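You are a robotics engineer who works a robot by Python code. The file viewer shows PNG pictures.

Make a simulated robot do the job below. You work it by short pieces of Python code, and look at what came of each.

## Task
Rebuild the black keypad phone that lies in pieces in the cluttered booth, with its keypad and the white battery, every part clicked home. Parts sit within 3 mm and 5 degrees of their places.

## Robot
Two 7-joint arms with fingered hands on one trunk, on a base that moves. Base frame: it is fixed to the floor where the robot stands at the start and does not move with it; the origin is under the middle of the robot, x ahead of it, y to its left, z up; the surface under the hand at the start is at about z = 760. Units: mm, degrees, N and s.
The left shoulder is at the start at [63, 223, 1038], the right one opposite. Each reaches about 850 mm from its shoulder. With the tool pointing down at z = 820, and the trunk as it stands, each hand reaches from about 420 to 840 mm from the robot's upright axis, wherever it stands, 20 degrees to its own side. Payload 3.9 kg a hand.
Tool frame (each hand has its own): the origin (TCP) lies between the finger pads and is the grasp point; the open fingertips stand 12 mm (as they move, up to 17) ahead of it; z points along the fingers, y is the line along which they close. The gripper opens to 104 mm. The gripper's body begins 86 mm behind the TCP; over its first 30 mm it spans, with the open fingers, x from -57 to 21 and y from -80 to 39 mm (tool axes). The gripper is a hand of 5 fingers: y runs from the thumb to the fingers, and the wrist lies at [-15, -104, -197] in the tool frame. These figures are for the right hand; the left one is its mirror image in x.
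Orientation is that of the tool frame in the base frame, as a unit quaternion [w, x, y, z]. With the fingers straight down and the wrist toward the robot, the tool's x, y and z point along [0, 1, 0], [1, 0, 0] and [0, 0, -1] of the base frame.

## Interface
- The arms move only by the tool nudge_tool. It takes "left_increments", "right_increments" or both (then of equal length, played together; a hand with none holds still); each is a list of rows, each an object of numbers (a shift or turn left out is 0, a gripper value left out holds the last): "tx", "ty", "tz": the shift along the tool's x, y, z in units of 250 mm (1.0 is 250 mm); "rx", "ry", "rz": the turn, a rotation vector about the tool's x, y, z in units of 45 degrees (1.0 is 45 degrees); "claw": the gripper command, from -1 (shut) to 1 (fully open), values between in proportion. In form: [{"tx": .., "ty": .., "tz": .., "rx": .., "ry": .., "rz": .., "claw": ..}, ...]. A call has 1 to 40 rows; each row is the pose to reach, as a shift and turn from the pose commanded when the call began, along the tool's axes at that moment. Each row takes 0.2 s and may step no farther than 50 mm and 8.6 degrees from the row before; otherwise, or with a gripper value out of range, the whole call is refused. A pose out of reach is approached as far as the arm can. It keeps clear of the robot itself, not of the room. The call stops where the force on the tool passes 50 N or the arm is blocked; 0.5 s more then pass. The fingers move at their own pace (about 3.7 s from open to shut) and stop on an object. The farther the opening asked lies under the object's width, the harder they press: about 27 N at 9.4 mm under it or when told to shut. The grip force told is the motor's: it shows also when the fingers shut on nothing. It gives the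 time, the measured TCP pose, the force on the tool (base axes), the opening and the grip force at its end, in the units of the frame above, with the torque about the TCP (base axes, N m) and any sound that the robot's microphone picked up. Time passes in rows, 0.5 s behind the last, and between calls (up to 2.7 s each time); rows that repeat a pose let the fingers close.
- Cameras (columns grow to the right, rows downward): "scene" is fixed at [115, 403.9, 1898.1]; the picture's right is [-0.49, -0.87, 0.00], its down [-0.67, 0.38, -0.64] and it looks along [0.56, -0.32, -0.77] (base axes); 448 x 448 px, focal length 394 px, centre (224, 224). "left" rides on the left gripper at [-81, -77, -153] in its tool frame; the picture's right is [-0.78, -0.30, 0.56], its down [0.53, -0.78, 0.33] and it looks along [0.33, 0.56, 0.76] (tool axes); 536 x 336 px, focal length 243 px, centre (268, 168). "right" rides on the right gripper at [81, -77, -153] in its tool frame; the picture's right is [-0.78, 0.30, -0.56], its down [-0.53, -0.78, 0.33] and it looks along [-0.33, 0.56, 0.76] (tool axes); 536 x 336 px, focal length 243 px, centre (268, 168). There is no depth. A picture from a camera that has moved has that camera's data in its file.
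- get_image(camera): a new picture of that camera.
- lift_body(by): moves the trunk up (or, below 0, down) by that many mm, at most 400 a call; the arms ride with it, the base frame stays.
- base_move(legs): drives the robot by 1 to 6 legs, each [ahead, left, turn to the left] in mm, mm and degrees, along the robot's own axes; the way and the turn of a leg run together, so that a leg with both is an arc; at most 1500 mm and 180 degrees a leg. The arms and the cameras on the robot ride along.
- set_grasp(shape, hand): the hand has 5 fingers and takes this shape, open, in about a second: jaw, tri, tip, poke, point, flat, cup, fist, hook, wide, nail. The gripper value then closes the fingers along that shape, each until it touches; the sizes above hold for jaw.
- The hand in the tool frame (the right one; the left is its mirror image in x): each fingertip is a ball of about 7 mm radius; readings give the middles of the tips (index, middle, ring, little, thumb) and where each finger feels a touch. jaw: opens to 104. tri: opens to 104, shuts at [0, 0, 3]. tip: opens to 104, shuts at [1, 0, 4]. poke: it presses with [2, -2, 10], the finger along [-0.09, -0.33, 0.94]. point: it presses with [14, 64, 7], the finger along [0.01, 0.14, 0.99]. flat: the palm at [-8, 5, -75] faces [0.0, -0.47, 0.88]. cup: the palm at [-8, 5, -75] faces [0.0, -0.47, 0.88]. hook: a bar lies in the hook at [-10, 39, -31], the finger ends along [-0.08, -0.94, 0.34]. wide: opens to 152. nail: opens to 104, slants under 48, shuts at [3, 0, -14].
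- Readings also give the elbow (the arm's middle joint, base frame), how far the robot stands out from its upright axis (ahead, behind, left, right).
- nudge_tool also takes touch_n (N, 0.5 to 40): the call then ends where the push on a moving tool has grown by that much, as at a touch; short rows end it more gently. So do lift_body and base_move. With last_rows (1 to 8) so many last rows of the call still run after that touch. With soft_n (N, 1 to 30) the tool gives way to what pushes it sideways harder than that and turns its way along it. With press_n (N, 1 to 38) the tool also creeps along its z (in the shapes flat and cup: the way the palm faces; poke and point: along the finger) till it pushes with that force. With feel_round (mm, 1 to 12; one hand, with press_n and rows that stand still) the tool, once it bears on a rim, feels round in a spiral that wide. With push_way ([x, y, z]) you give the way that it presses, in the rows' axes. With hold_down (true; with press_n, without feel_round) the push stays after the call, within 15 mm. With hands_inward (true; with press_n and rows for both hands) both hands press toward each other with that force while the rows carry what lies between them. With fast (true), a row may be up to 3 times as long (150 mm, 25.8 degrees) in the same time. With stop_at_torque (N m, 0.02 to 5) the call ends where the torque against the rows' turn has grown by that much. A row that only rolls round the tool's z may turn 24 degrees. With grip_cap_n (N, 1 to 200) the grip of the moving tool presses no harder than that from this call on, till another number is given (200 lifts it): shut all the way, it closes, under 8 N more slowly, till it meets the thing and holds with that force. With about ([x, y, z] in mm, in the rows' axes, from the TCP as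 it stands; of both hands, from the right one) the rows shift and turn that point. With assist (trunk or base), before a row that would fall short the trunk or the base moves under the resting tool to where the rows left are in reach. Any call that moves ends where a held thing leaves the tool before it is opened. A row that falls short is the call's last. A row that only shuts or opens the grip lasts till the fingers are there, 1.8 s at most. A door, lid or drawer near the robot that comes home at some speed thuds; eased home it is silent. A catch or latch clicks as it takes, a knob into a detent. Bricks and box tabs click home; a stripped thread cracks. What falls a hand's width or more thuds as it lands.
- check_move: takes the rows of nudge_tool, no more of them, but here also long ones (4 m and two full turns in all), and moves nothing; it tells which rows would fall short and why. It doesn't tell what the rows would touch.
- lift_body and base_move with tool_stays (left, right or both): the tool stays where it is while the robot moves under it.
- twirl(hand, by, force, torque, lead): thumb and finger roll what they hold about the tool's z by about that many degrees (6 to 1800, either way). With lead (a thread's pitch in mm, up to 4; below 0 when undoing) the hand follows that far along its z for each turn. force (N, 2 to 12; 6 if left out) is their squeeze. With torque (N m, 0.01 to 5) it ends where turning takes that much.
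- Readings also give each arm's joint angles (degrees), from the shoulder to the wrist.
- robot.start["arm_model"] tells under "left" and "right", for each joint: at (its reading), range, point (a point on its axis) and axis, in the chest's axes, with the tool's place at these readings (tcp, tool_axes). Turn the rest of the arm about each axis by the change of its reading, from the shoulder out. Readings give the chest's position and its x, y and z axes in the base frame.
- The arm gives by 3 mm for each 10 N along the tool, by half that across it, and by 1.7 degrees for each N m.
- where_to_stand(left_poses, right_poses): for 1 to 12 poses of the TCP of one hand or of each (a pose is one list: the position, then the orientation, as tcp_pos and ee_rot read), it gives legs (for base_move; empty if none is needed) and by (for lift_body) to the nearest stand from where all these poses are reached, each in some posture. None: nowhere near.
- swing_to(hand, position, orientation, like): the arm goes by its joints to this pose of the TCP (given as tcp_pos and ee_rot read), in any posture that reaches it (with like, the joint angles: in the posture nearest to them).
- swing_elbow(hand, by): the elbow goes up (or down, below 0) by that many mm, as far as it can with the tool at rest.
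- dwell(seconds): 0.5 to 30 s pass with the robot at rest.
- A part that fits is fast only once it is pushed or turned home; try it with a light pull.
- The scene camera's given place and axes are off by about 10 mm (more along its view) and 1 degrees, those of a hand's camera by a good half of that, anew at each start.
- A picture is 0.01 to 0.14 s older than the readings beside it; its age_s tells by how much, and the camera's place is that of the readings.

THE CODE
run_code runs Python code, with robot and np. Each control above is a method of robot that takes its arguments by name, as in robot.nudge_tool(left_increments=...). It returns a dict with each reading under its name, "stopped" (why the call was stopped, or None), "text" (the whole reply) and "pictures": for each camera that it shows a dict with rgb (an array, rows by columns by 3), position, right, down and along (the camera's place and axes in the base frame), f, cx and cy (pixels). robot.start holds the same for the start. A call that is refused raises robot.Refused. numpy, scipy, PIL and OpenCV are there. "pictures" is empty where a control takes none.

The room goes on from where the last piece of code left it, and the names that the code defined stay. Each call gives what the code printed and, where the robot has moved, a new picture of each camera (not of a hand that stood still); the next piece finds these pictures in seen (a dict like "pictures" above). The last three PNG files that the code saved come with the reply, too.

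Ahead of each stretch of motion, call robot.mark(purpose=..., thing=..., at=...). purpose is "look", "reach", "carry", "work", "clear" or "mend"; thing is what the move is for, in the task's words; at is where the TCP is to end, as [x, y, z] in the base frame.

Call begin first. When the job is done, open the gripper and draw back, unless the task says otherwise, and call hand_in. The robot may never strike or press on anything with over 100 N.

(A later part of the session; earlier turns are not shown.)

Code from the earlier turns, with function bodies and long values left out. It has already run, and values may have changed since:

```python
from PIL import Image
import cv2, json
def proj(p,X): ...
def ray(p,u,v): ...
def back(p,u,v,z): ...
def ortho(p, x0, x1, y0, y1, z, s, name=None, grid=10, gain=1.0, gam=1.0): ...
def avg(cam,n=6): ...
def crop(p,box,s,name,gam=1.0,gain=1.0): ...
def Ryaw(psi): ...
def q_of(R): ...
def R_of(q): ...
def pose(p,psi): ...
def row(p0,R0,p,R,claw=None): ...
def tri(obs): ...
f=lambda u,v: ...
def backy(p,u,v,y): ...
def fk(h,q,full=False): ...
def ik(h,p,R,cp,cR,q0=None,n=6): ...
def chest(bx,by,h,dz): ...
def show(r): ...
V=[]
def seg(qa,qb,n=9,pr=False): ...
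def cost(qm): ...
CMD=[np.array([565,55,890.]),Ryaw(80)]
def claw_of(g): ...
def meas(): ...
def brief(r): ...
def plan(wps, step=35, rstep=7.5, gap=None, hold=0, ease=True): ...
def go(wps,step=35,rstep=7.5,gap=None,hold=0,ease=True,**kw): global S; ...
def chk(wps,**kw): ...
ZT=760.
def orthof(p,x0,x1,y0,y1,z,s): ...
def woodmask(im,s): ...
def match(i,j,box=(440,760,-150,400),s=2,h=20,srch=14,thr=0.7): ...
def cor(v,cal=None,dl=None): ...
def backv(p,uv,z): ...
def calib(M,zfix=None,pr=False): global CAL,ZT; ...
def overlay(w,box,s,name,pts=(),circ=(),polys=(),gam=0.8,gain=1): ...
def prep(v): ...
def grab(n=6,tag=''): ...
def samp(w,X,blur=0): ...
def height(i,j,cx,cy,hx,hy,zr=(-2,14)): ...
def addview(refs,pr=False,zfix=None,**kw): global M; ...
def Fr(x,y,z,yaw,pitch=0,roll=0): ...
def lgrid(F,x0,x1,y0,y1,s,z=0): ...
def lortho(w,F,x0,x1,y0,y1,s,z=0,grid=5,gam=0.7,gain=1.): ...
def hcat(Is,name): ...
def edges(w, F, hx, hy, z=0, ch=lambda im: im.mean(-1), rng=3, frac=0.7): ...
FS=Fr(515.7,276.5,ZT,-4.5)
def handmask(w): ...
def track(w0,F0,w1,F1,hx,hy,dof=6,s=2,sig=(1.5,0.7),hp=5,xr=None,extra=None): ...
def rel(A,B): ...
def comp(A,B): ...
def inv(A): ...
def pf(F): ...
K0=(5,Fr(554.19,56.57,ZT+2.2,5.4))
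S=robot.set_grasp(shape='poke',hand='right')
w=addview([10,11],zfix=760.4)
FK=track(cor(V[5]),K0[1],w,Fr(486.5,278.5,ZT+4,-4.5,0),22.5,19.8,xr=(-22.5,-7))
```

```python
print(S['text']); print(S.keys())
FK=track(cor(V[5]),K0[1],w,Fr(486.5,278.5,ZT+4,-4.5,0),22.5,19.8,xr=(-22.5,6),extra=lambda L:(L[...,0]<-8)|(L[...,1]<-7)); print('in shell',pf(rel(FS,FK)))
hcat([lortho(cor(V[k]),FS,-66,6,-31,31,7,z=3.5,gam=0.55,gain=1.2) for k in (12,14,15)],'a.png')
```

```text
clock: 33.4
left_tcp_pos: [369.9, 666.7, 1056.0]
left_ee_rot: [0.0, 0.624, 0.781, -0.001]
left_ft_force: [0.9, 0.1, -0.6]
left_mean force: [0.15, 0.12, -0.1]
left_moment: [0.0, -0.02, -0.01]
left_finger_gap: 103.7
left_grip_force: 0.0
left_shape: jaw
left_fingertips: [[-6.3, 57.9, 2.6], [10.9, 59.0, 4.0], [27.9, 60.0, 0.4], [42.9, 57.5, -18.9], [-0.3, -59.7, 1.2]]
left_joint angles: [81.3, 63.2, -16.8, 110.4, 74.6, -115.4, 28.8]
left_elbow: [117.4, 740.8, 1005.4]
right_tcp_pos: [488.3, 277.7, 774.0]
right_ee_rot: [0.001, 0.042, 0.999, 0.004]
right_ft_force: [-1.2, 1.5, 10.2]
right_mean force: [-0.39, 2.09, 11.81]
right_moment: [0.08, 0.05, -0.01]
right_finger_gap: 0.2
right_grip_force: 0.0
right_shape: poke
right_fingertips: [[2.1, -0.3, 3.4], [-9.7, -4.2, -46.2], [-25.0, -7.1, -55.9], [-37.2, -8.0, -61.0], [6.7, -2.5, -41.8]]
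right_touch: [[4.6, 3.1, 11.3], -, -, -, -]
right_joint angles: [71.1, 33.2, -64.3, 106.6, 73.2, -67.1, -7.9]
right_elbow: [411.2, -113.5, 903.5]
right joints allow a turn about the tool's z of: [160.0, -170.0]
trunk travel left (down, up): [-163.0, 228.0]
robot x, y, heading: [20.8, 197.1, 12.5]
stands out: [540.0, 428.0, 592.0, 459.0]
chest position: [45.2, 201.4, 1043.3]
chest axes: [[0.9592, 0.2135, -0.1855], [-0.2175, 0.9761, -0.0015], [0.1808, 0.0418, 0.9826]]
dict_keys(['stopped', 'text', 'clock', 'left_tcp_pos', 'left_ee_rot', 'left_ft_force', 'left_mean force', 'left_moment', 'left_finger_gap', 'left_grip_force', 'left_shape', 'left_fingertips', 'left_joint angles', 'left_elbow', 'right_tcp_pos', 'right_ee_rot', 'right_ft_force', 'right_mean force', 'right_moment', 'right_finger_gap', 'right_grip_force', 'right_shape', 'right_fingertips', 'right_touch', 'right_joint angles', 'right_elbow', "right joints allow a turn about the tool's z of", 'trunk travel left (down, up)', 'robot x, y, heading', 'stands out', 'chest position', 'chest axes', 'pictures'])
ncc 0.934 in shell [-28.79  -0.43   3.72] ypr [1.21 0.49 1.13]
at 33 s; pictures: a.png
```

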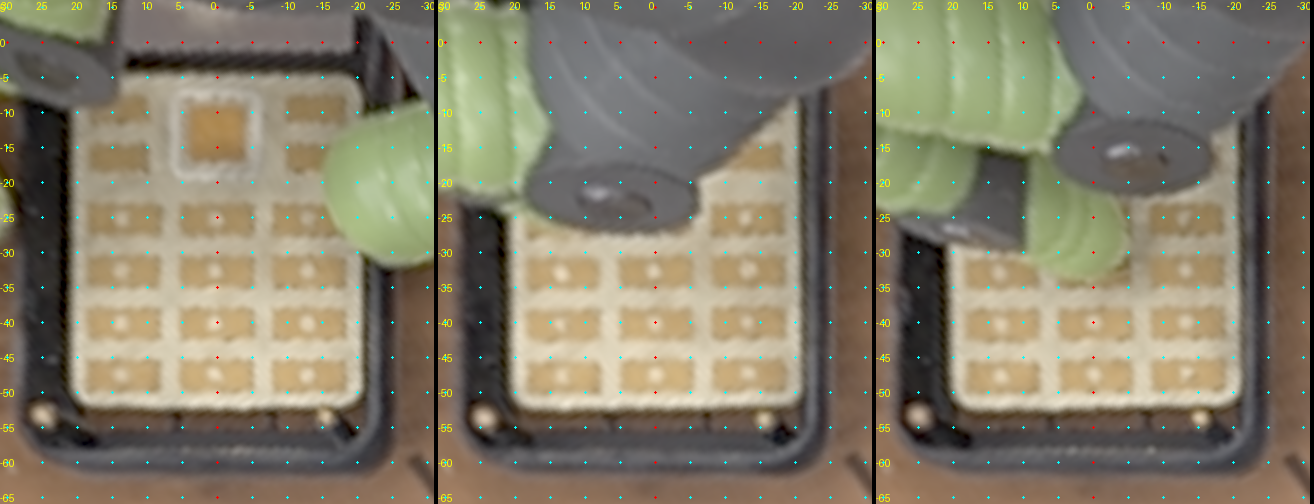

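```python
go([(CMD[0],CMD[1])],hold=5,press_n=22,push_way=[0,0,1],ease=False)
v=grab(8,tag='poke key2'); w=addview([10,11],zfix=760.4)
FK=track(cor(V[5]),K0[1],w,Fr(486.5,278.5,ZT+4,-4.5,0),22.5,19.8,xr=(-22.5,6),extra=lambda L:(L[...,0]<-8)|(L[...,1]<-7)); print('in shell',pf(rel(FS,FK)))
hcat([lortho(cor(V[k]),FS,-66,6,-31,31,7,z=3.5,gam=0.55,gain=1.2) for k in (14,15,16)],'a.png')
```

```text
stopped: None | clock: 35.0 | tcp_pos: [488.6, 279.2, 774.0] | ee_rot: [0.002, 0.044, 0.999, 0.007] | ft_force: [0.9, 2.5, 23.3] | mean force: [-0.41, 1.9, 19.3] | moment: [0.09, 0.14, -0.03] | finger_gap: 0.2 | grip_force: 0.1 | fingertips: [[2.6, -0.8, 2.5], [-9.7, -4.2, -46.2], [-25.0, -7.1, -55.9], [-37.2, -8.0, -61.0], [6.7, -2.5, -41.8]] | touch: [[6.7, 1.7, 10.0], -, -, -, -] | joint angles: [70.8, 33.1, -64.2, 106.4, 73.0, -66.5, -8.1] | elbow: [410.9, -115.8, 900.6] | right joints allow a turn about the tool's z of: [90.0, -170.0]
matches 33
cal [  0.35  -0.39  -0.46   0.9    0.24   5.78 760.42] sd [0.06 0.05 0.07 0.39 0.41 0.42 0.3 ] med px 0.043078337826668756 1527
view 16 tcp [488.32 279.67 774.43] cmd [488.6 279.2 774. ] dl [ 0.1   0.01  0.03 -0.52  0.54  0.41] psi 85.07584174679728
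ncc 0.934 in shell [-29.01  -0.78   4.24] ypr [1.24 1.04 0.77]
at 35 s; pictures: scene, a.png
```

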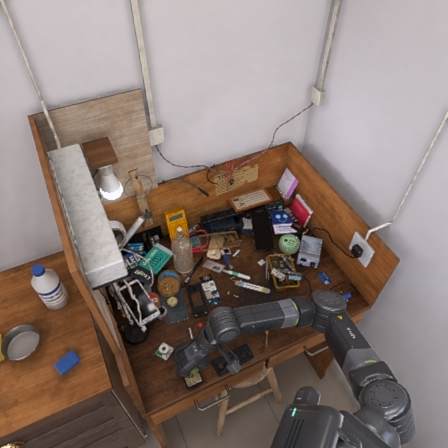

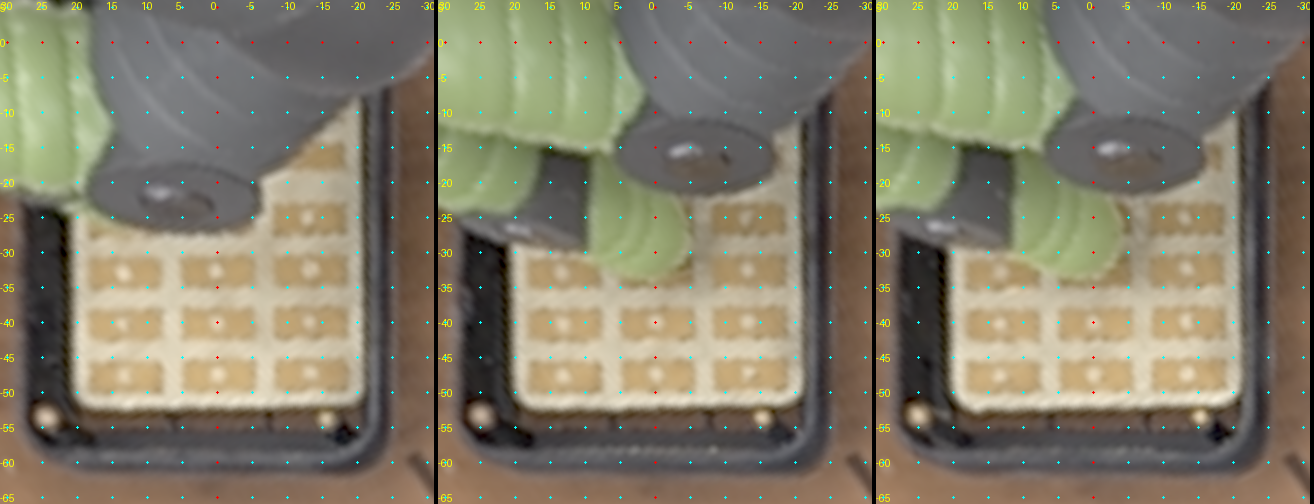

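```python
acc=0
for k,F in [(4,K0[1]),(5,K0[1]),(6,K0[1]),(7,K0[1]),(8,K0[1])]:
    G=track(cor(V[5]),K0[1],cor(V[k]),F,22.5,19.8); acc=acc+samp(cor(V[k]),lgrid(G,-30,30,-28,28,14)[0])/5
sh=acc+1.2*(acc-cv2.GaussianBlur(acc,(0,0),9))
Image.fromarray(np.clip(255*(np.clip(sh,0,255)/255)**0.75,0,255).astype(np.uint8)).save('a.png')
print()
ex=lambda L:((L[...,0]<-54)|(np.abs(L[...,1])>22))&((L[...,0]<-33)|(L[...,1]<0))
F4=(FS[0]+[0,0,5],FS[1])
for k in (10,11,12,13,15,16):
    G=track(cor(V[14]),F4,cor(V[k]),F4,0,28,dof=3,xr=(-63,-12 if k>14 else (-34 if k>10 else -45)),extra=ex); print(k,pf(rel(F4,G)))
for k in (12,13,14,15,16):
    G=track(cor(V[5]),K0[1],cor(V[k]),Fr(486.8,278.3,ZT+3.9,-4.5,0),22.5,19.8,dof=3,xr=(-22.5,-7)); print(k,pf(rel(FS,G)))
crop(V[16],(205,160,295,250),12,'b.png',0.55,1.2)
```

```text
ncc 1.0 ncc 1.0 ncc 0.974 ncc 0.966 ncc 0.967 
ncc 0.949 10 [ 0.05 -0.66  0.  ] ypr [-0.02  0.    0.  ]
ncc 0.677 11 [0.12 1.64 0.  ] ypr [0.9 0.  0. ]
ncc 0.924 12 [ 0.09 -0.24  0.  ] ypr [-0.18  0.    0.  ]
ncc 0.921 13 [ 0.2  -0.35  0.  ] ypr [-0.51  0.    0.  ]
ncc 0.946 15 [ 0.09 -0.25  0.  ] ypr [-0.39  0.    0.  ]
ncc 0.946 16 [ 0.06 -0.14  0.  ] ypr [-0.28  0.    0.  ]
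ncc 0.968 12 [-28.74  -0.37   3.9 ] ypr [-0.08  0.    0.  ]
ncc 0.876 13 [-28.61  -0.31   3.9 ] ypr [-0.  0.  0.]
ncc 0.961 14 [-28.76  -0.39   3.9 ] ypr [0.89 0.   0.  ]
ncc 0.932 15 [-28.76  -0.59   3.9 ] ypr [0.84 0.   0.  ]
ncc 0.937 16 [-28.76  -0.54   3.9 ] ypr [1.01 0.   0.  ]
at 35 s; pictures: a.png, b.png
```

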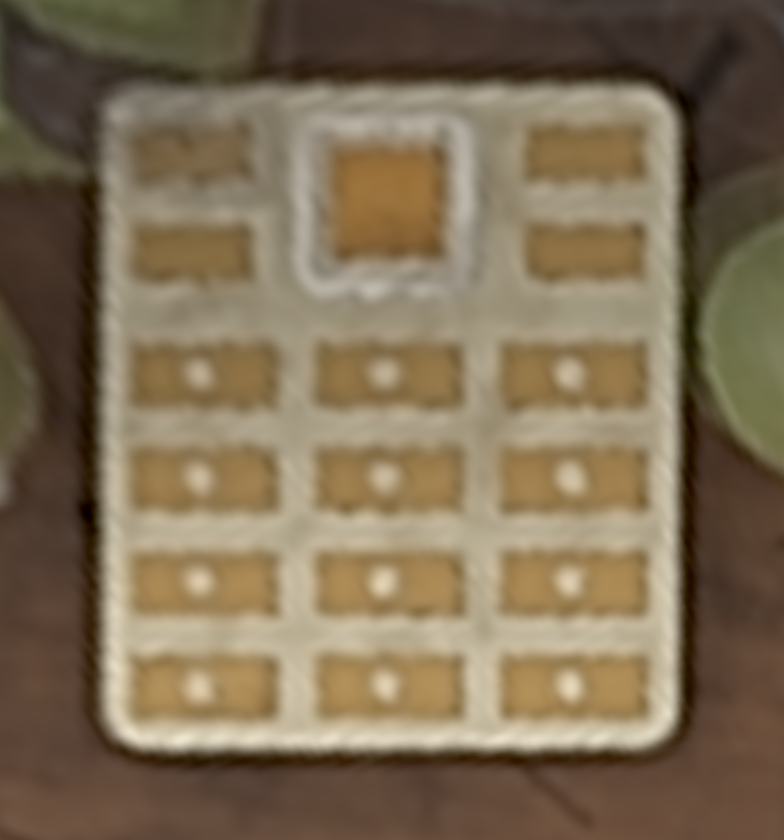

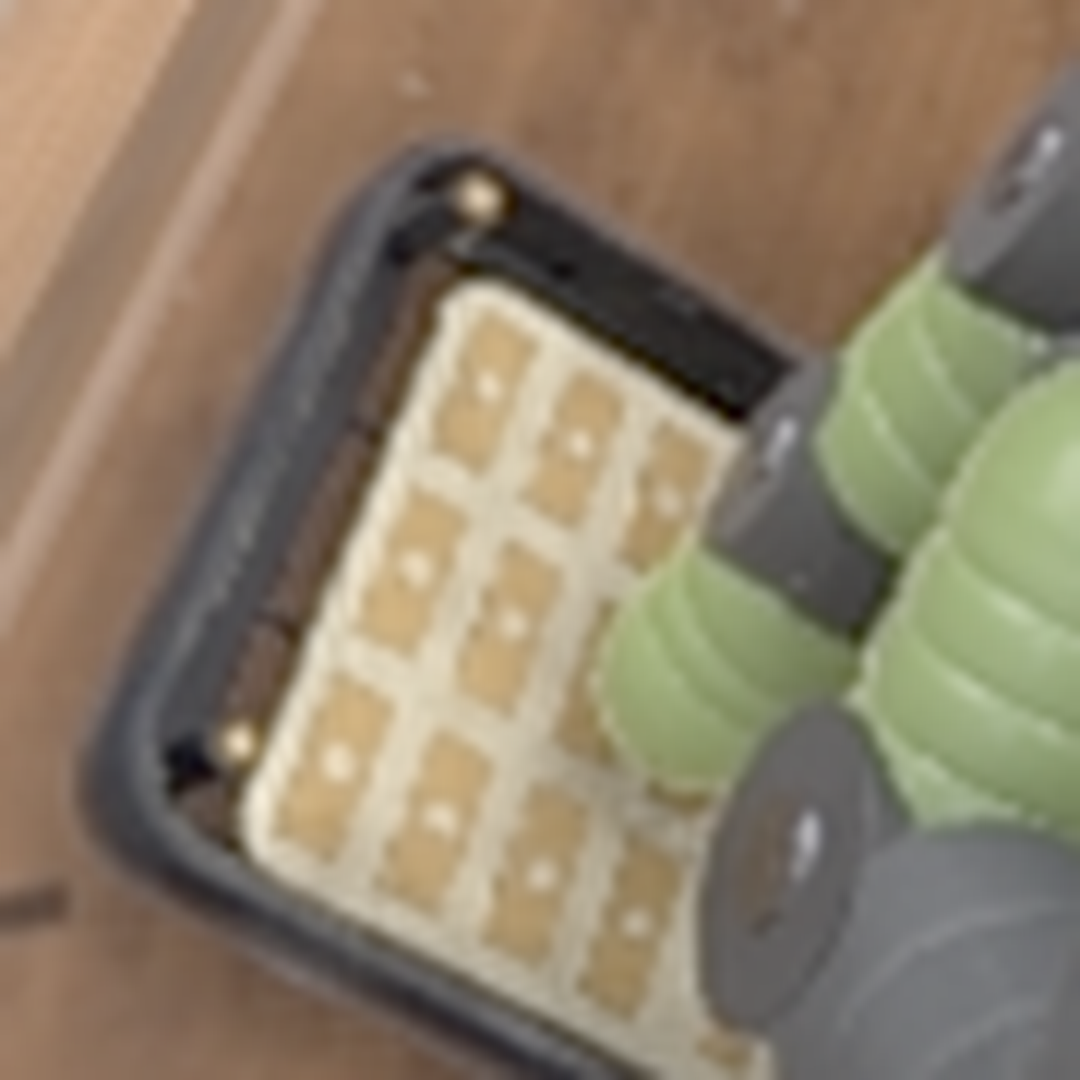

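```python
robot.mark(purpose='reach',thing='main board',at=[700,95,820])
CMD[0]=np.array([487.8,276.5,768.5])
go([([487.8,276.5,790],85,20),([520,258,825],84,35)])
S=robot.set_grasp(shape='nail',hand='right'); brief(S)
v=grab(8,tag='shell with key'); w=addview([1,3,10],zfix=760.4)
CMD[0]=w['tcp'].copy()
go([([700,95,820],78)],step=42,gap=52)
v=grab(8,tag='over board'); w=addview([1,3,4],zfix=760.4)
hcat([lortho(cor(V[17]),FS,-66,66,-31,31,7,z=z,gam=0.55,gain=1.2) for z in (1.5,3.9,8.3)],'a.png')
ortho(w,620,790,40,210,ZT+3.2,7,'b.png',grid=10,gam=0.6,gain=1.1)
```

```text
stopped: None | clock: 36.2 | tcp_pos: [520.2, 258.5, 818.0] | ee_rot: [-0.001, 0.051, 0.999, 0.0] | ft_force: [0.5, -0.4, -0.1] | moment: [0.01, 0.02, -0.01] | finger_gap: 0.2 | grip_force: 0.0 | fingertips: [[1.6, 1.2, 3.1], [-9.7, -4.2, -46.2], [-25.0, -7.1, -55.9], [-37.2, -8.0, -61.0], [6.7, -2.5, -41.8]] | joint angles: [75.7, 34.5, -60.5, 103.1, 79.6, -71.6, -11.1] | elbow: [420.0, -119.7, 923.9] | right joints allow a turn about the tool's z of: [170.0, -160.0]
stopped: None | clock: 37.1 | tcp_pos: [519.8, 258.6, 817.8] | ee_rot: [-0.001, 0.051, 0.999, 0.0] | ft_force: [0.5, -0.4, -0.7] | moment: [0.0, -0.01, 0.01] | finger_gap: 94.7 | grip_force: 0.1 | fingertips: [[1.3, 51.9, 5.0], [-9.7, -4.2, -46.2], [-25.0, -7.1, -55.9], [-35.4, -7.1, -61.4], [1.1, -55.1, 3.7]] | joint angles: [75.7, 34.5, -60.6, 103.1, 79.5, -71.6, -11.0] | elbow: [420.0, -119.7, 923.9]
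matches 99
cal [  0.34  -0.39  -0.44   0.91   0.14   5.82 760.42] sd [0.06 0.04 0.06 0.39 0.41 0.42 0.3 ] med px 0.04360893929408577 1626
view 17 tcp [519.21 258.9  817.1 ] cmd [520. 258. 825.] dl [ 0.01  0.09 -0.04 -0.75  0.39  0.26] psi 84.14214793948646
stopped: None | clock: 39.1 | tcp_pos: [700.3, 92.2, 820.4] | ee_rot: [-0.001, 0.104, 0.995, 0.0] | ft_force: [0.1, 0.8, -0.3] | moment: [-0.02, -0.02, -0.03] | finger_gap: 51.4 | grip_force: 0.1 | fingertips: [[-0.1, 33.4, -11.2], [-9.7, -4.2, -46.2], [-24.8, -7.1, -56.3], [-36.1, -8.2, -62.2], [-0.1, -32.7, -11.7]] | joint angles: [81.2, 38.6, -53.6, 62.2, 92.8, -78.5, -49.3] | elbow: [420.7, -138.4, 959.2] | right joints allow a turn about the tool's z of: [190.0, -40.0]
matches 208
cal [  0.36  -0.39  -0.46   0.95   0.26   5.95 760.42] sd [0.05 0.04 0.06 0.38 0.4  0.4  0.3 ] med px 0.04368550606061131 1834
view 18 tcp [700.01  91.28 819.36] cmd [700.  95. 820.] dl [ 0.04  0.02  0.07  0.23 -0.44 -0.74] psi 78.18584298608215
at 39 s; pictures: scene, right, a.png, b.png
```

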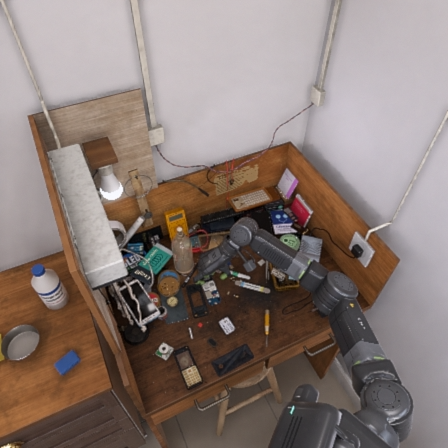

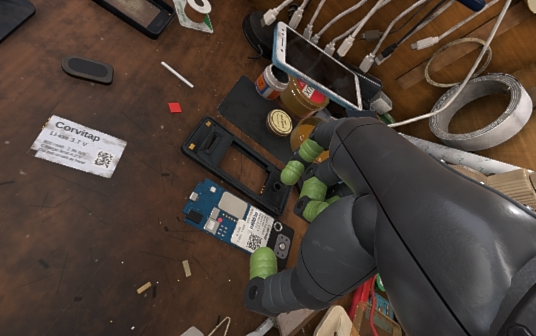

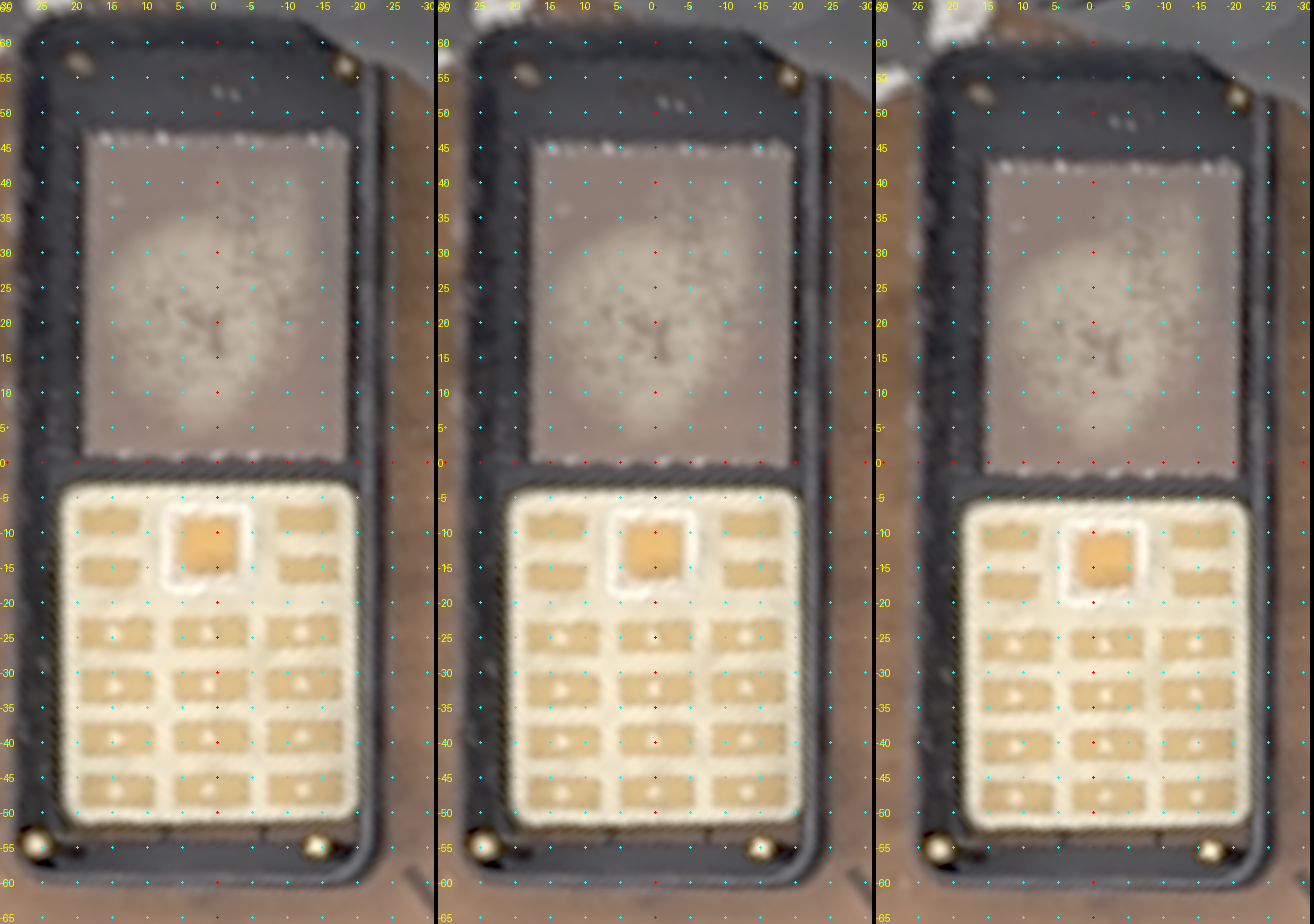

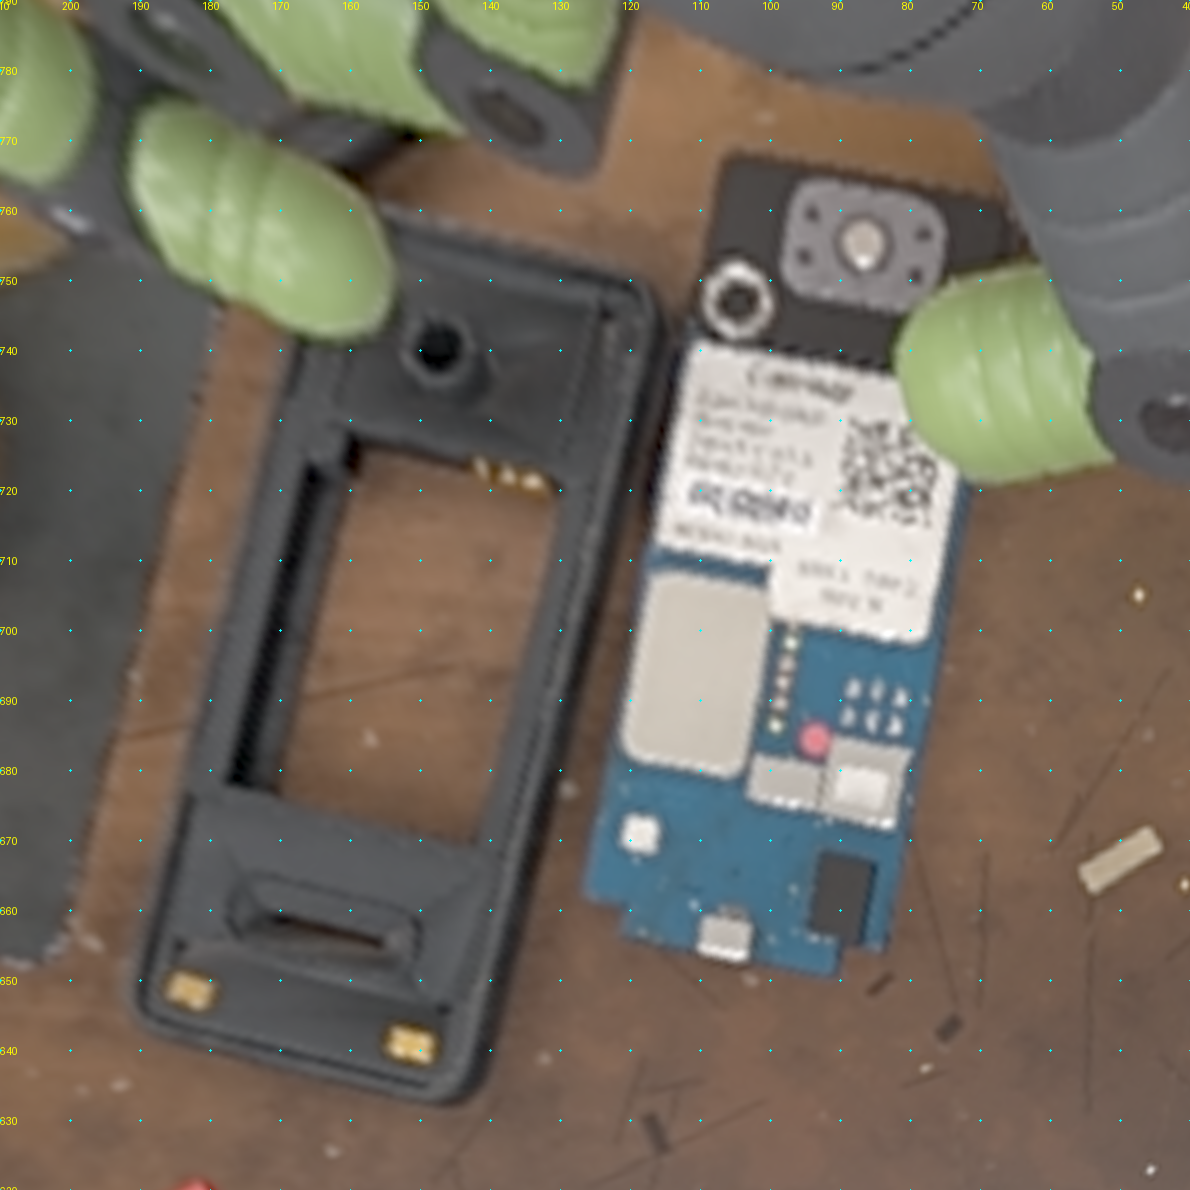

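```python
G=track(cor(V[5]),K0[1],cor(V[17]),Fr(487.5,278.3,ZT+3.9,-3.5,0),22.5,19.8); print(pf(rel(FS,G)))
G=track(cor(V[5]),K0[1],cor(V[17]),Fr(487.5,278.3,ZT+3.9,-3.5,0),22.5,19.8,dof=3); print(pf(rel(FS,G)))
G=track(cor(V[14]),F4,cor(V[17]),F4,0,28,dof=3,xr=(-63,-12),extra=ex); print(pf(rel(F4,G)))
FB=Fr(709,95.5,ZT+3.0,-10); FM=Fr(697,153,ZT+5.3,-13.5)
hcat([lortho(cor(V[k]),FB,-64,64,-28,36,7,gam=0.55,gain=1.2) for k in (0,1,18)],'a.png')
hcat([lortho(cor(V[k]),FM,-66,66,-34,30,7,gam=0.5,gain=1.6) for k in (0,1,18)],'b.png')
crop(V[17],(170,130,320,280),8,'c.png',0.6,1.0)
```

```text
ncc 0.98 [-28.17  -0.26   3.63] ypr [0.8  0.66 0.84]
ncc 0.979 [-28.24  -0.36   3.9 ] ypr [0.55 0.   0.  ]
ncc 0.858 [-0.3   0.47  0.  ] ypr [0.42 0.   0.  ]
at 39 s; pictures: a.png, b.png, c.png
```

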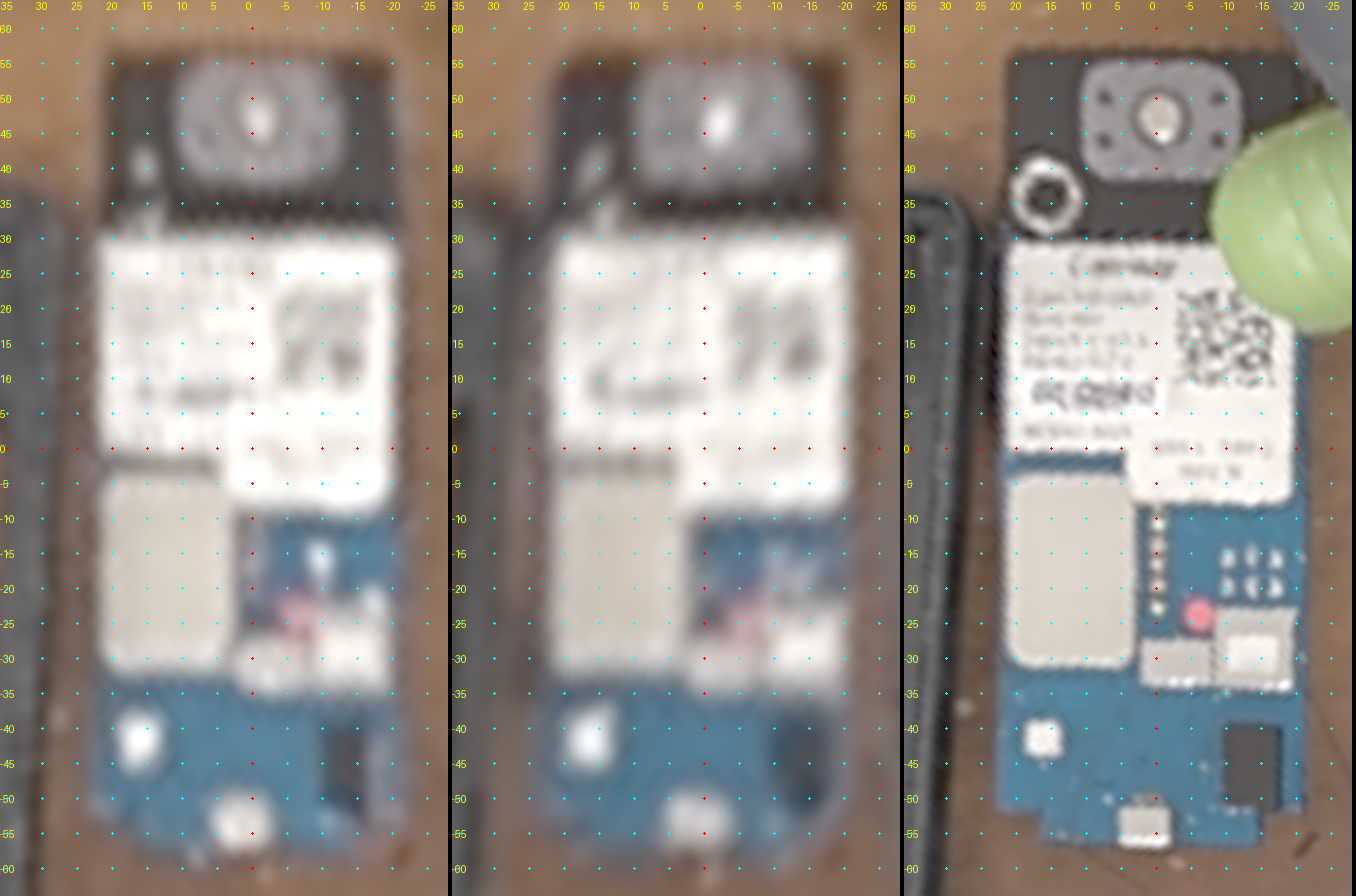

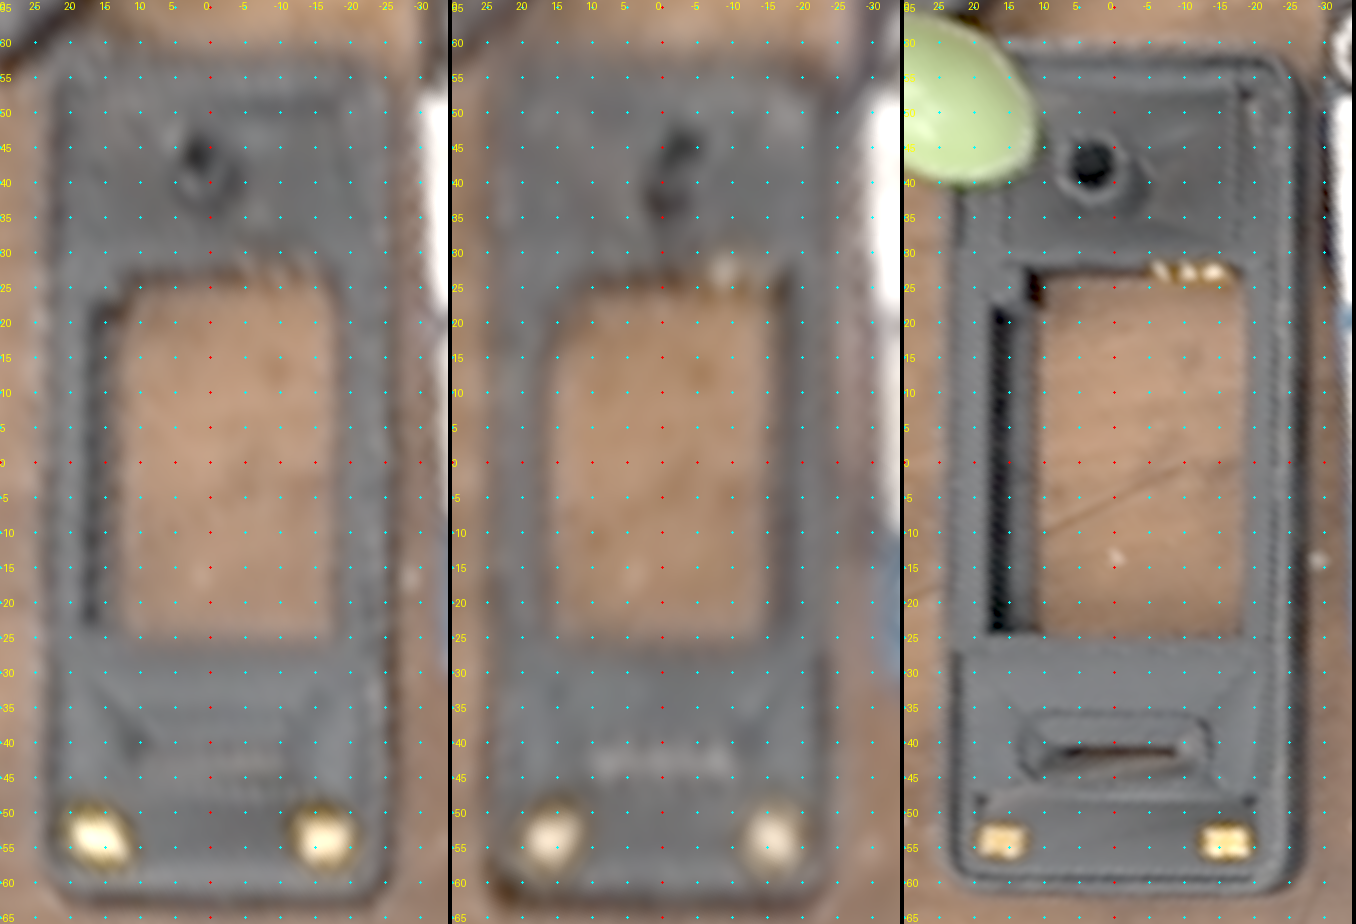

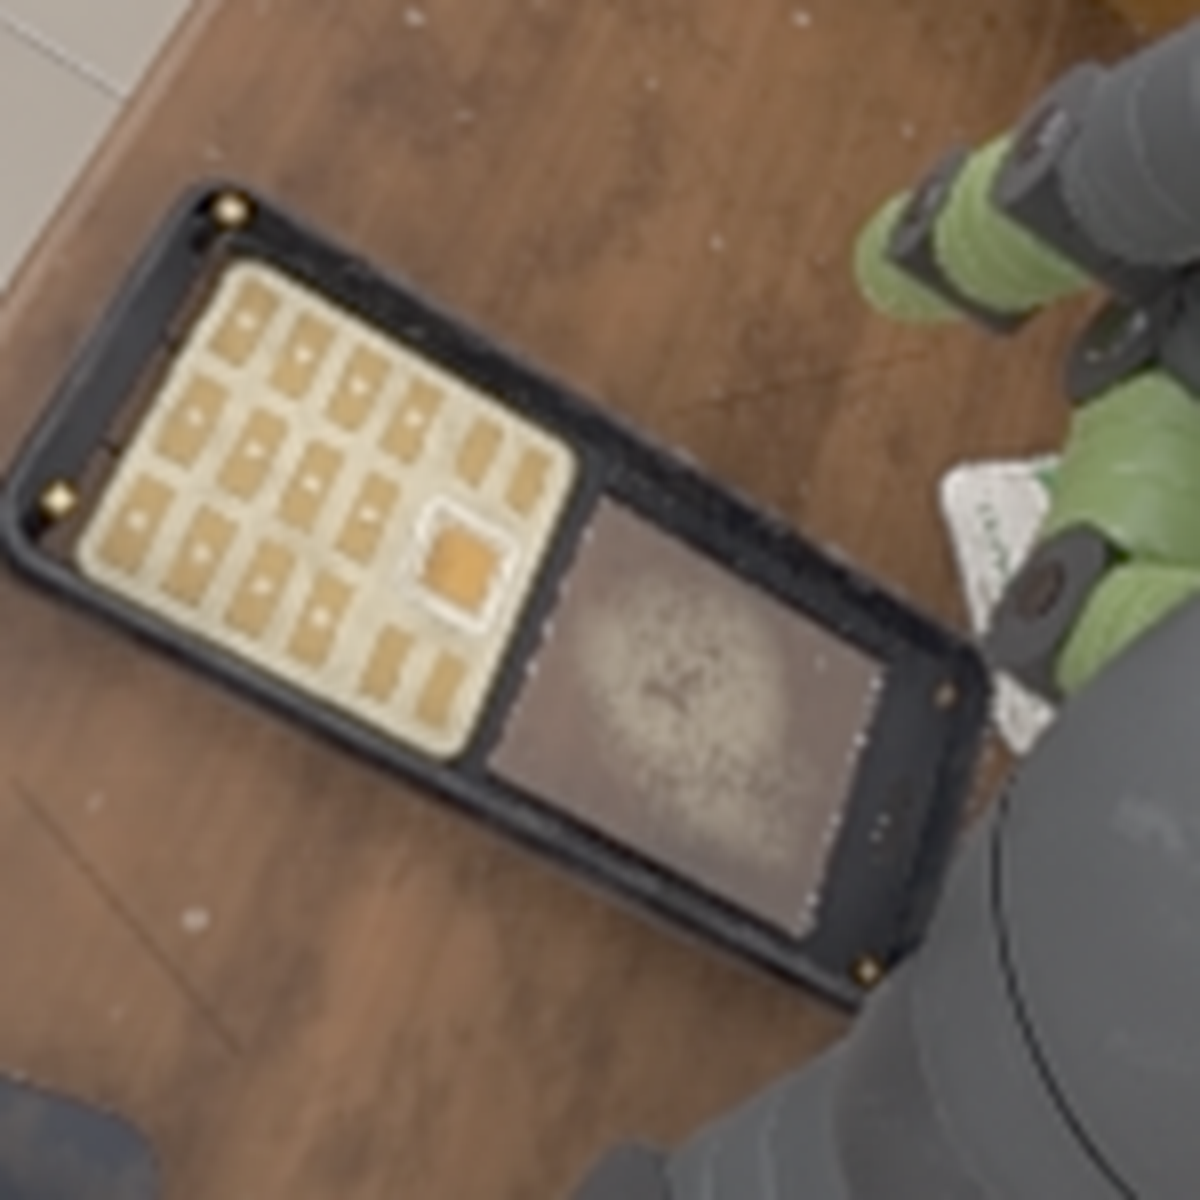

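```python
c_,o=edges(cor(V[18]),Fr(709,95.8,ZT+3,-10.4),56.5,21.7,ch=lambda im:(im[...,0]-im[...,2])/(im.sum(-1)+30)*300,rng=2,frac=0.9)
FB=Fr(709.05,95.8,ZT+3,-10.4); B0=(18,FB)
def sync(w):
    CMD[0]=w['tcp'].copy(); CMD[1]=w['R'].copy()
sync(w)
g=FB[0]+FB[1]@[48,0.5,0]; print(g)
robot.mark(purpose='reach',thing='main board',at=[float(g[0]),float(g[1]),755])
go([([g[0]-6,g[1]+1,782],79.6,25),([g[0],g[1],763],79.6,10)],gap=51)
v=grab(8,tag='board astride'); w=addview([1,18],zfix=760.4)
G=track(cor(V[18]),FB,w,FB,55,21,dof=3,xr=(-55,15)); print(pf(rel(FB,G)))
tips=[w['tcp']+w['R']@t for t in w['tips']]; print([rel(G,(t,np.eye(3)))[0] for t in (tips[0],tips[4])])
overlay(w,(130,90,350,320),5,'a.png',pts=[tips[0],tips[4]]+[np.r_[t[:2],ZT] for t in (tips[0],tips[4])],gam=0.6)
```

```text
edges [[55.92, 0.3], [-56.95, -0.34], [22.43, -0.55], [-22.25, 0.0]] centre [708.51  95.98 763.42] size 112.87 44.68
[756.35  87.63 763.42]
stopped: None | clock: 40.9 | tcp_pos: [757.4, 89.7, 763.4] | ee_rot: [0.002, 0.092, 0.996, 0.001] | ft_force: [0.0, -0.1, 0.7] | moment: [0.02, -0.04, -0.01] | finger_gap: 50.9 | grip_force: 0.0 | fingertips: [[-0.3, 33.2, -12.3], [-9.7, -4.2, -46.2], [-24.8, -7.1, -56.3], [-36.1, -8.2, -62.2], [0.2, -33.7, -12.3]] | joint angles: [86.4, 23.0, -53.2, 24.9, 91.7, -77.7, -73.2] | elbow: [448.8, -53.7, 970.9] | right joints allow a turn about the tool's z of: [160.0, 0.0]
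matches 29
cal [  0.36  -0.39  -0.45   0.99   0.24   6.02 760.42] sd [0.05 0.04 0.06 0.38 0.39 0.39 0.3 ] med px 0.044196737952954215 1863
view 19 tcp [757.97  89.87 763.5 ] cmd [756.35  87.63 763.  ] dl [-0.01  0.06  0.06  0.22  0.06 -0.16] psi 79.47657288272718
ncc 0.971 [0.1 0.1 0. ] ypr [0.17 0.   0.  ]
[array([49.52, 35.94, 12.41]), array([ 48.68, -30.96,  12.35])]
at 41 s; pictures: scene, right, a.png
```

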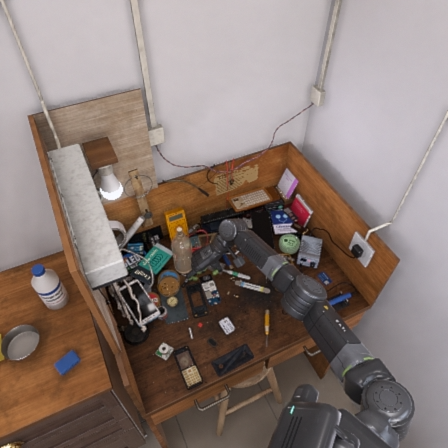

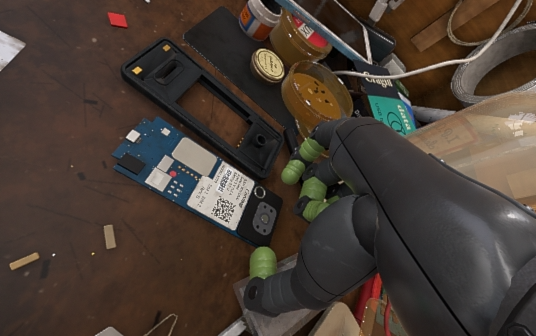

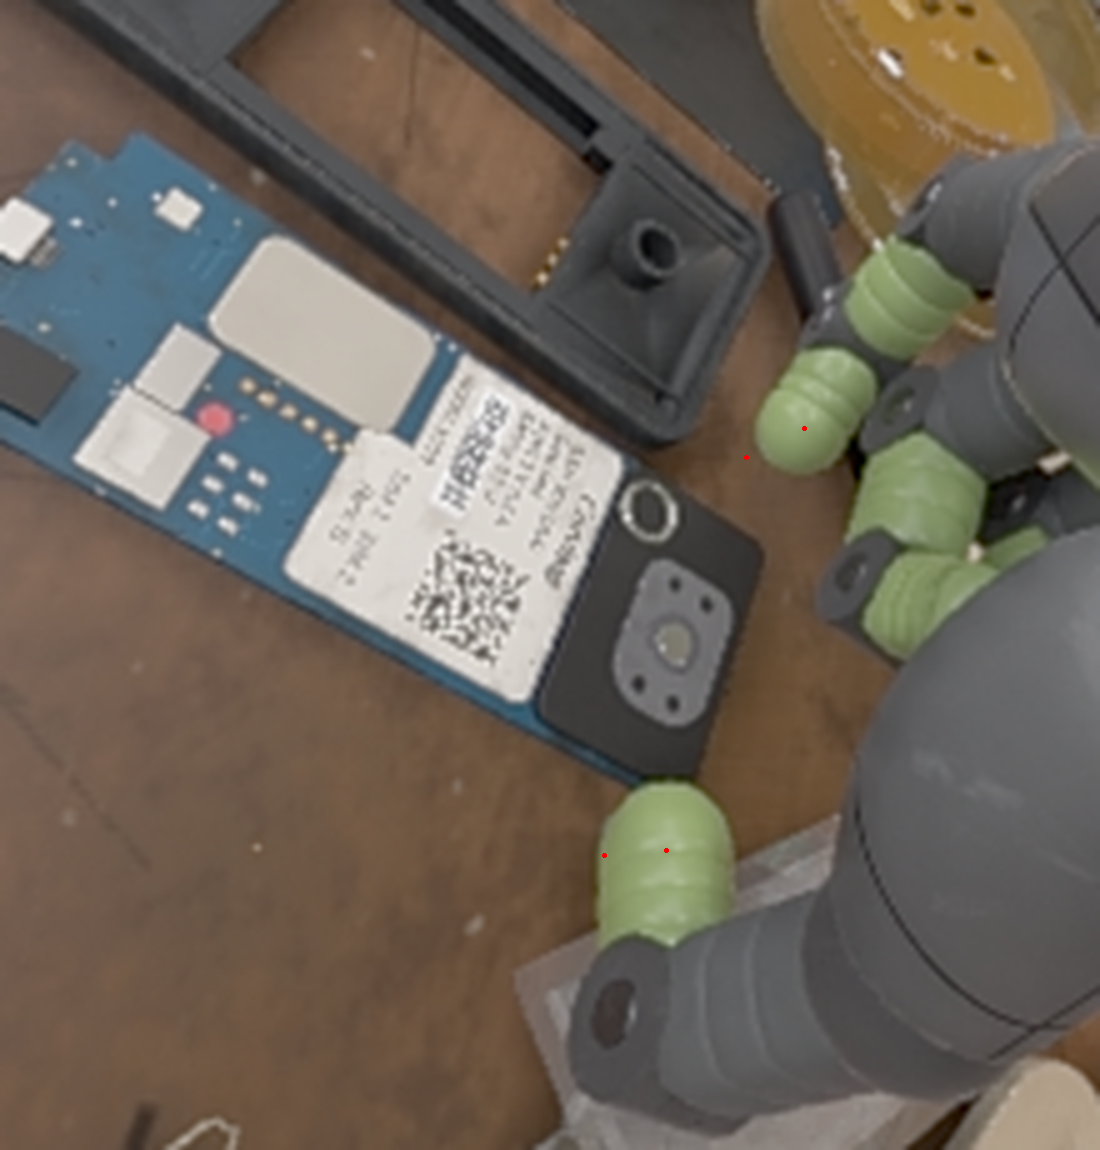

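```python
sync(w)
t=w['tcp']+FB[1]@[-0.7,-2.2,0]; t[2]=756.5
chk([([t[0],t[1],752],79.6)])
go([(t,79.6,3.5)],hold=4,press_n=3,ease=False)
v=grab(8,tag='board down'); w=addview([18,19],zfix=760.4)
G=track(cor(V[18]),FB,w,FB,55,21,dof=3,xr=(-55,15)); print(pf(rel(FB,G)))
tips=[w['tcp']+w['R']@t for t in w['tips']]; print([rel(G,(t,np.eye(3)))[0] for t in (tips[0],tips[4])])
overlay(w,(130,90,350,320),5,'a.png',gam=0.6)
```

```text
every row is in reach
right fingertips at the last pose, as now bent (base frame): [[762.0, 120.0, 765.0], [764.0, 82.0, 800.0], [780.0, 76.0, 809.0], [790.0, 73.0, 815.0], [750.0, 54.0, 765.0]]
stopped: None | clock: 42.6 | tcp_pos: [756.7, 88.9, 756.9] | ee_rot: [0.003, 0.092, 0.996, 0.002] | ft_force: [-0.8, 1.1, 3.1] | mean force: [0.25, 0.72, 4.34] | moment: [0.12, -0.01, -0.02] | finger_gap: 50.8 | grip_force: 0.1 | fingertips: [[-0.4, 32.0, -12.2], [-9.7, -4.2, -46.2], [-24.8, -7.1, -56.3], [-36.1, -8.2, -62.2], [1.2, -33.3, -13.6]] | touch: [[3.1, 29.9, -4.5], -, -, -, -] | joint angles: [85.6, 23.1, -52.8, 24.9, 91.7, -77.2, -73.8] | elbow: [449.7, -54.9, 966.6] | right joints allow a turn about the tool's z of: [160.0, 0.0]
matches 37
cal [  0.37  -0.39  -0.45   0.96   0.26   6.08 760.42] sd [0.05 0.04 0.05 0.38 0.39 0.39 0.3 ] med px 0.04461741603079638 1900
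view 20 tcp [757.04  88.98 756.35] cmd [756.88  87.84 756.9 ] dl [-0.02 -0.03  0.08  0.24  0.05 -0.42] psi 79.47301614597053
ncc 0.972 [0.15 0.14 0.  ] ypr [0.17 0.   0.  ]
[array([48.79, 33.63,  5.25]), array([ 46.85, -31.67,   6.41])]
at 43 s; pictures: scene, right, a.png
```

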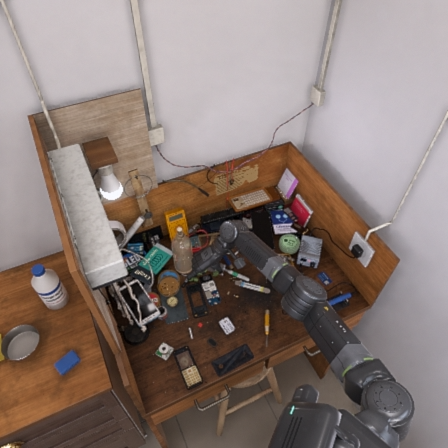

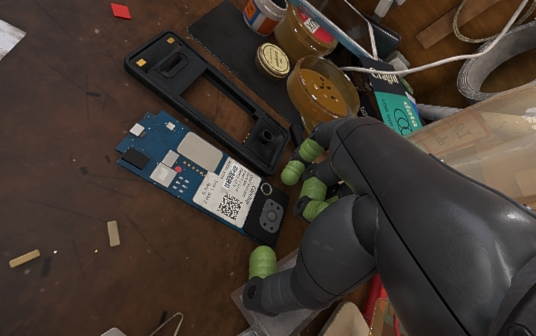

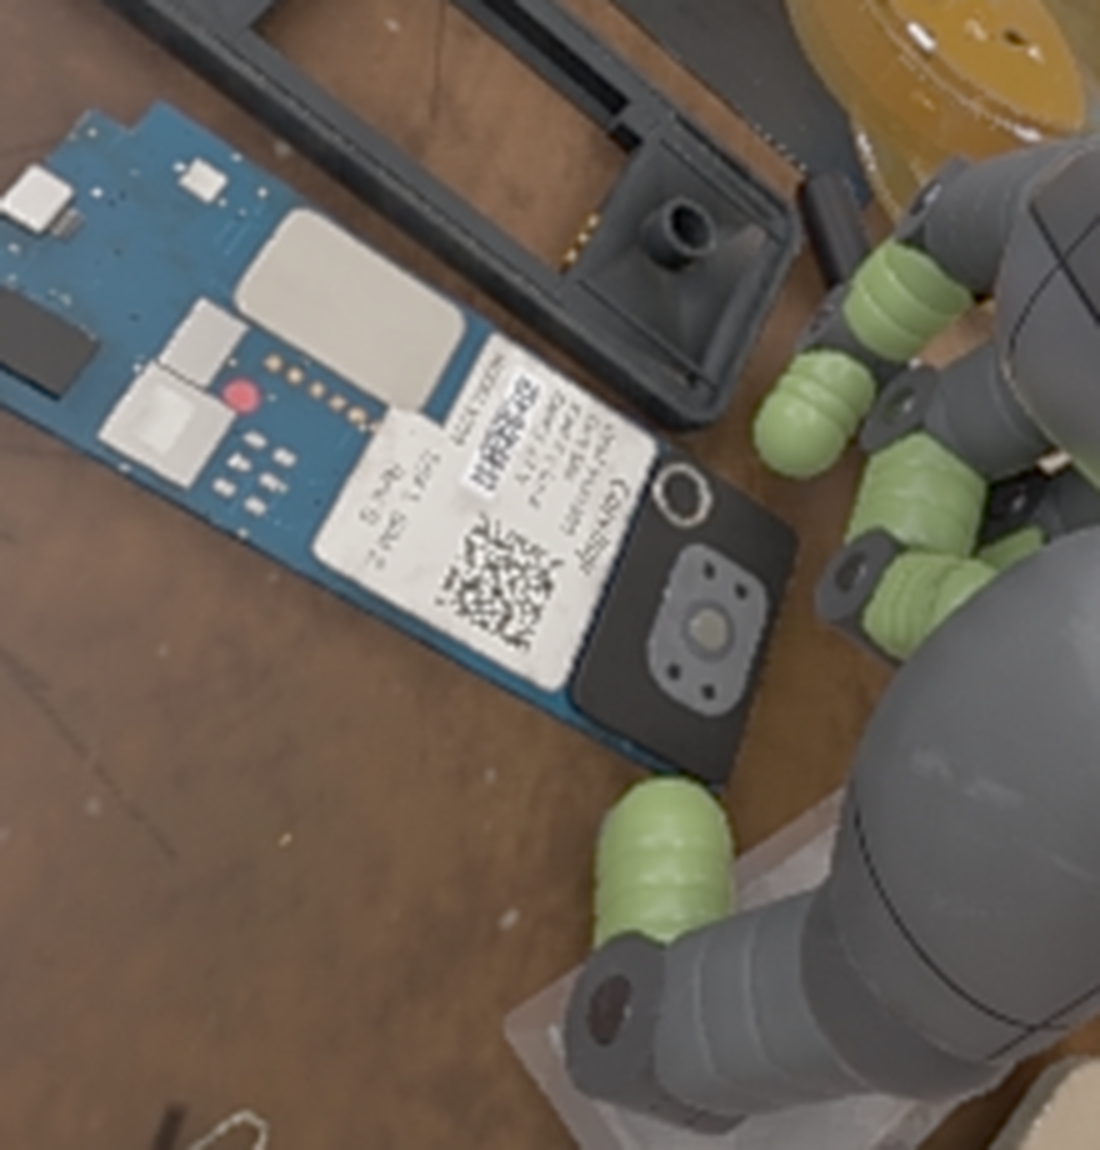

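```python
rows=[{'claw':claw_of(45)}]*4+[{'claw':-1.0}]*3
S=robot.nudge_tool(right_increments=rows,press_n=4,grip_cap_n=10); brief(S)
v=grab(8,tag='board shut'); w=addview([18,19],zfix=760.4)
B0=(19,track(cor(V[18]),FB,cor(V[19]),FB,55,21,dof=3,xr=(-55,15)))
G=track(cor(V[19]),B0[1],w,FB,55,20,xr=(-55,40)); print(pf(rel(FB,G)))
tips=[w['tcp']+w['R']@t for t in w['tips']]; print([rel(G,(t,np.eye(3)))[0] for t in (tips[0],tips[4])])
overlay(w,(130,90,350,320),5,'a.png',gam=0.6)
```

```text
stopped: None | clock: 44.9 | tcp_pos: [755.7, 88.5, 754.0] | ee_rot: [0.002, 0.092, 0.996, 0.002] | ft_force: [-0.3, 0.8, 2.7] | mean force: [0.15, 0.11, 2.4] | moment: [0.0, 0.02, 0.01] | finger_gap: 40.5 | grip_force: 4.9 | fingertips: [[0.6, 26.8, -15.3], [-9.1, -2.9, -52.1], [-24.1, -5.8, -60.1], [-35.7, -7.1, -65.7], [1.6, -27.5, -14.9]] | touch: [[1.5, 21.9, -8.7], -, -, -, [-1.0, -22.2, -9.7]] | joint angles: [85.4, 22.9, -52.7, 24.6, 91.6, -77.0, -74.1] | elbow: [448.5, -55.7, 967.2] | right joints allow a turn about the tool's z of: [160.0, 0.0]
matches 35
cal [  0.36  -0.38  -0.44   0.94   0.25   6.17 760.42] sd [0.04 0.04 0.05 0.38 0.38 0.38 0.3 ] med px 0.04494847882686162 1935
view 21 tcp [756.64  88.64 753.31] cmd [756.88  87.84 756.9 ] dl [ 0.01  0.01 -0.04  0.75  0.11 -0.37] psi 79.4358023533372
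ncc 0.972 ncc 0.994 [-0.44  0.37 -0.01] ypr [1.23 0.03 0.11]
[array([48.54, 26.9 ,  5.27]), array([ 46.22, -27.36,   4.77])]
at 45 s; pictures: scene, right, a.png
```

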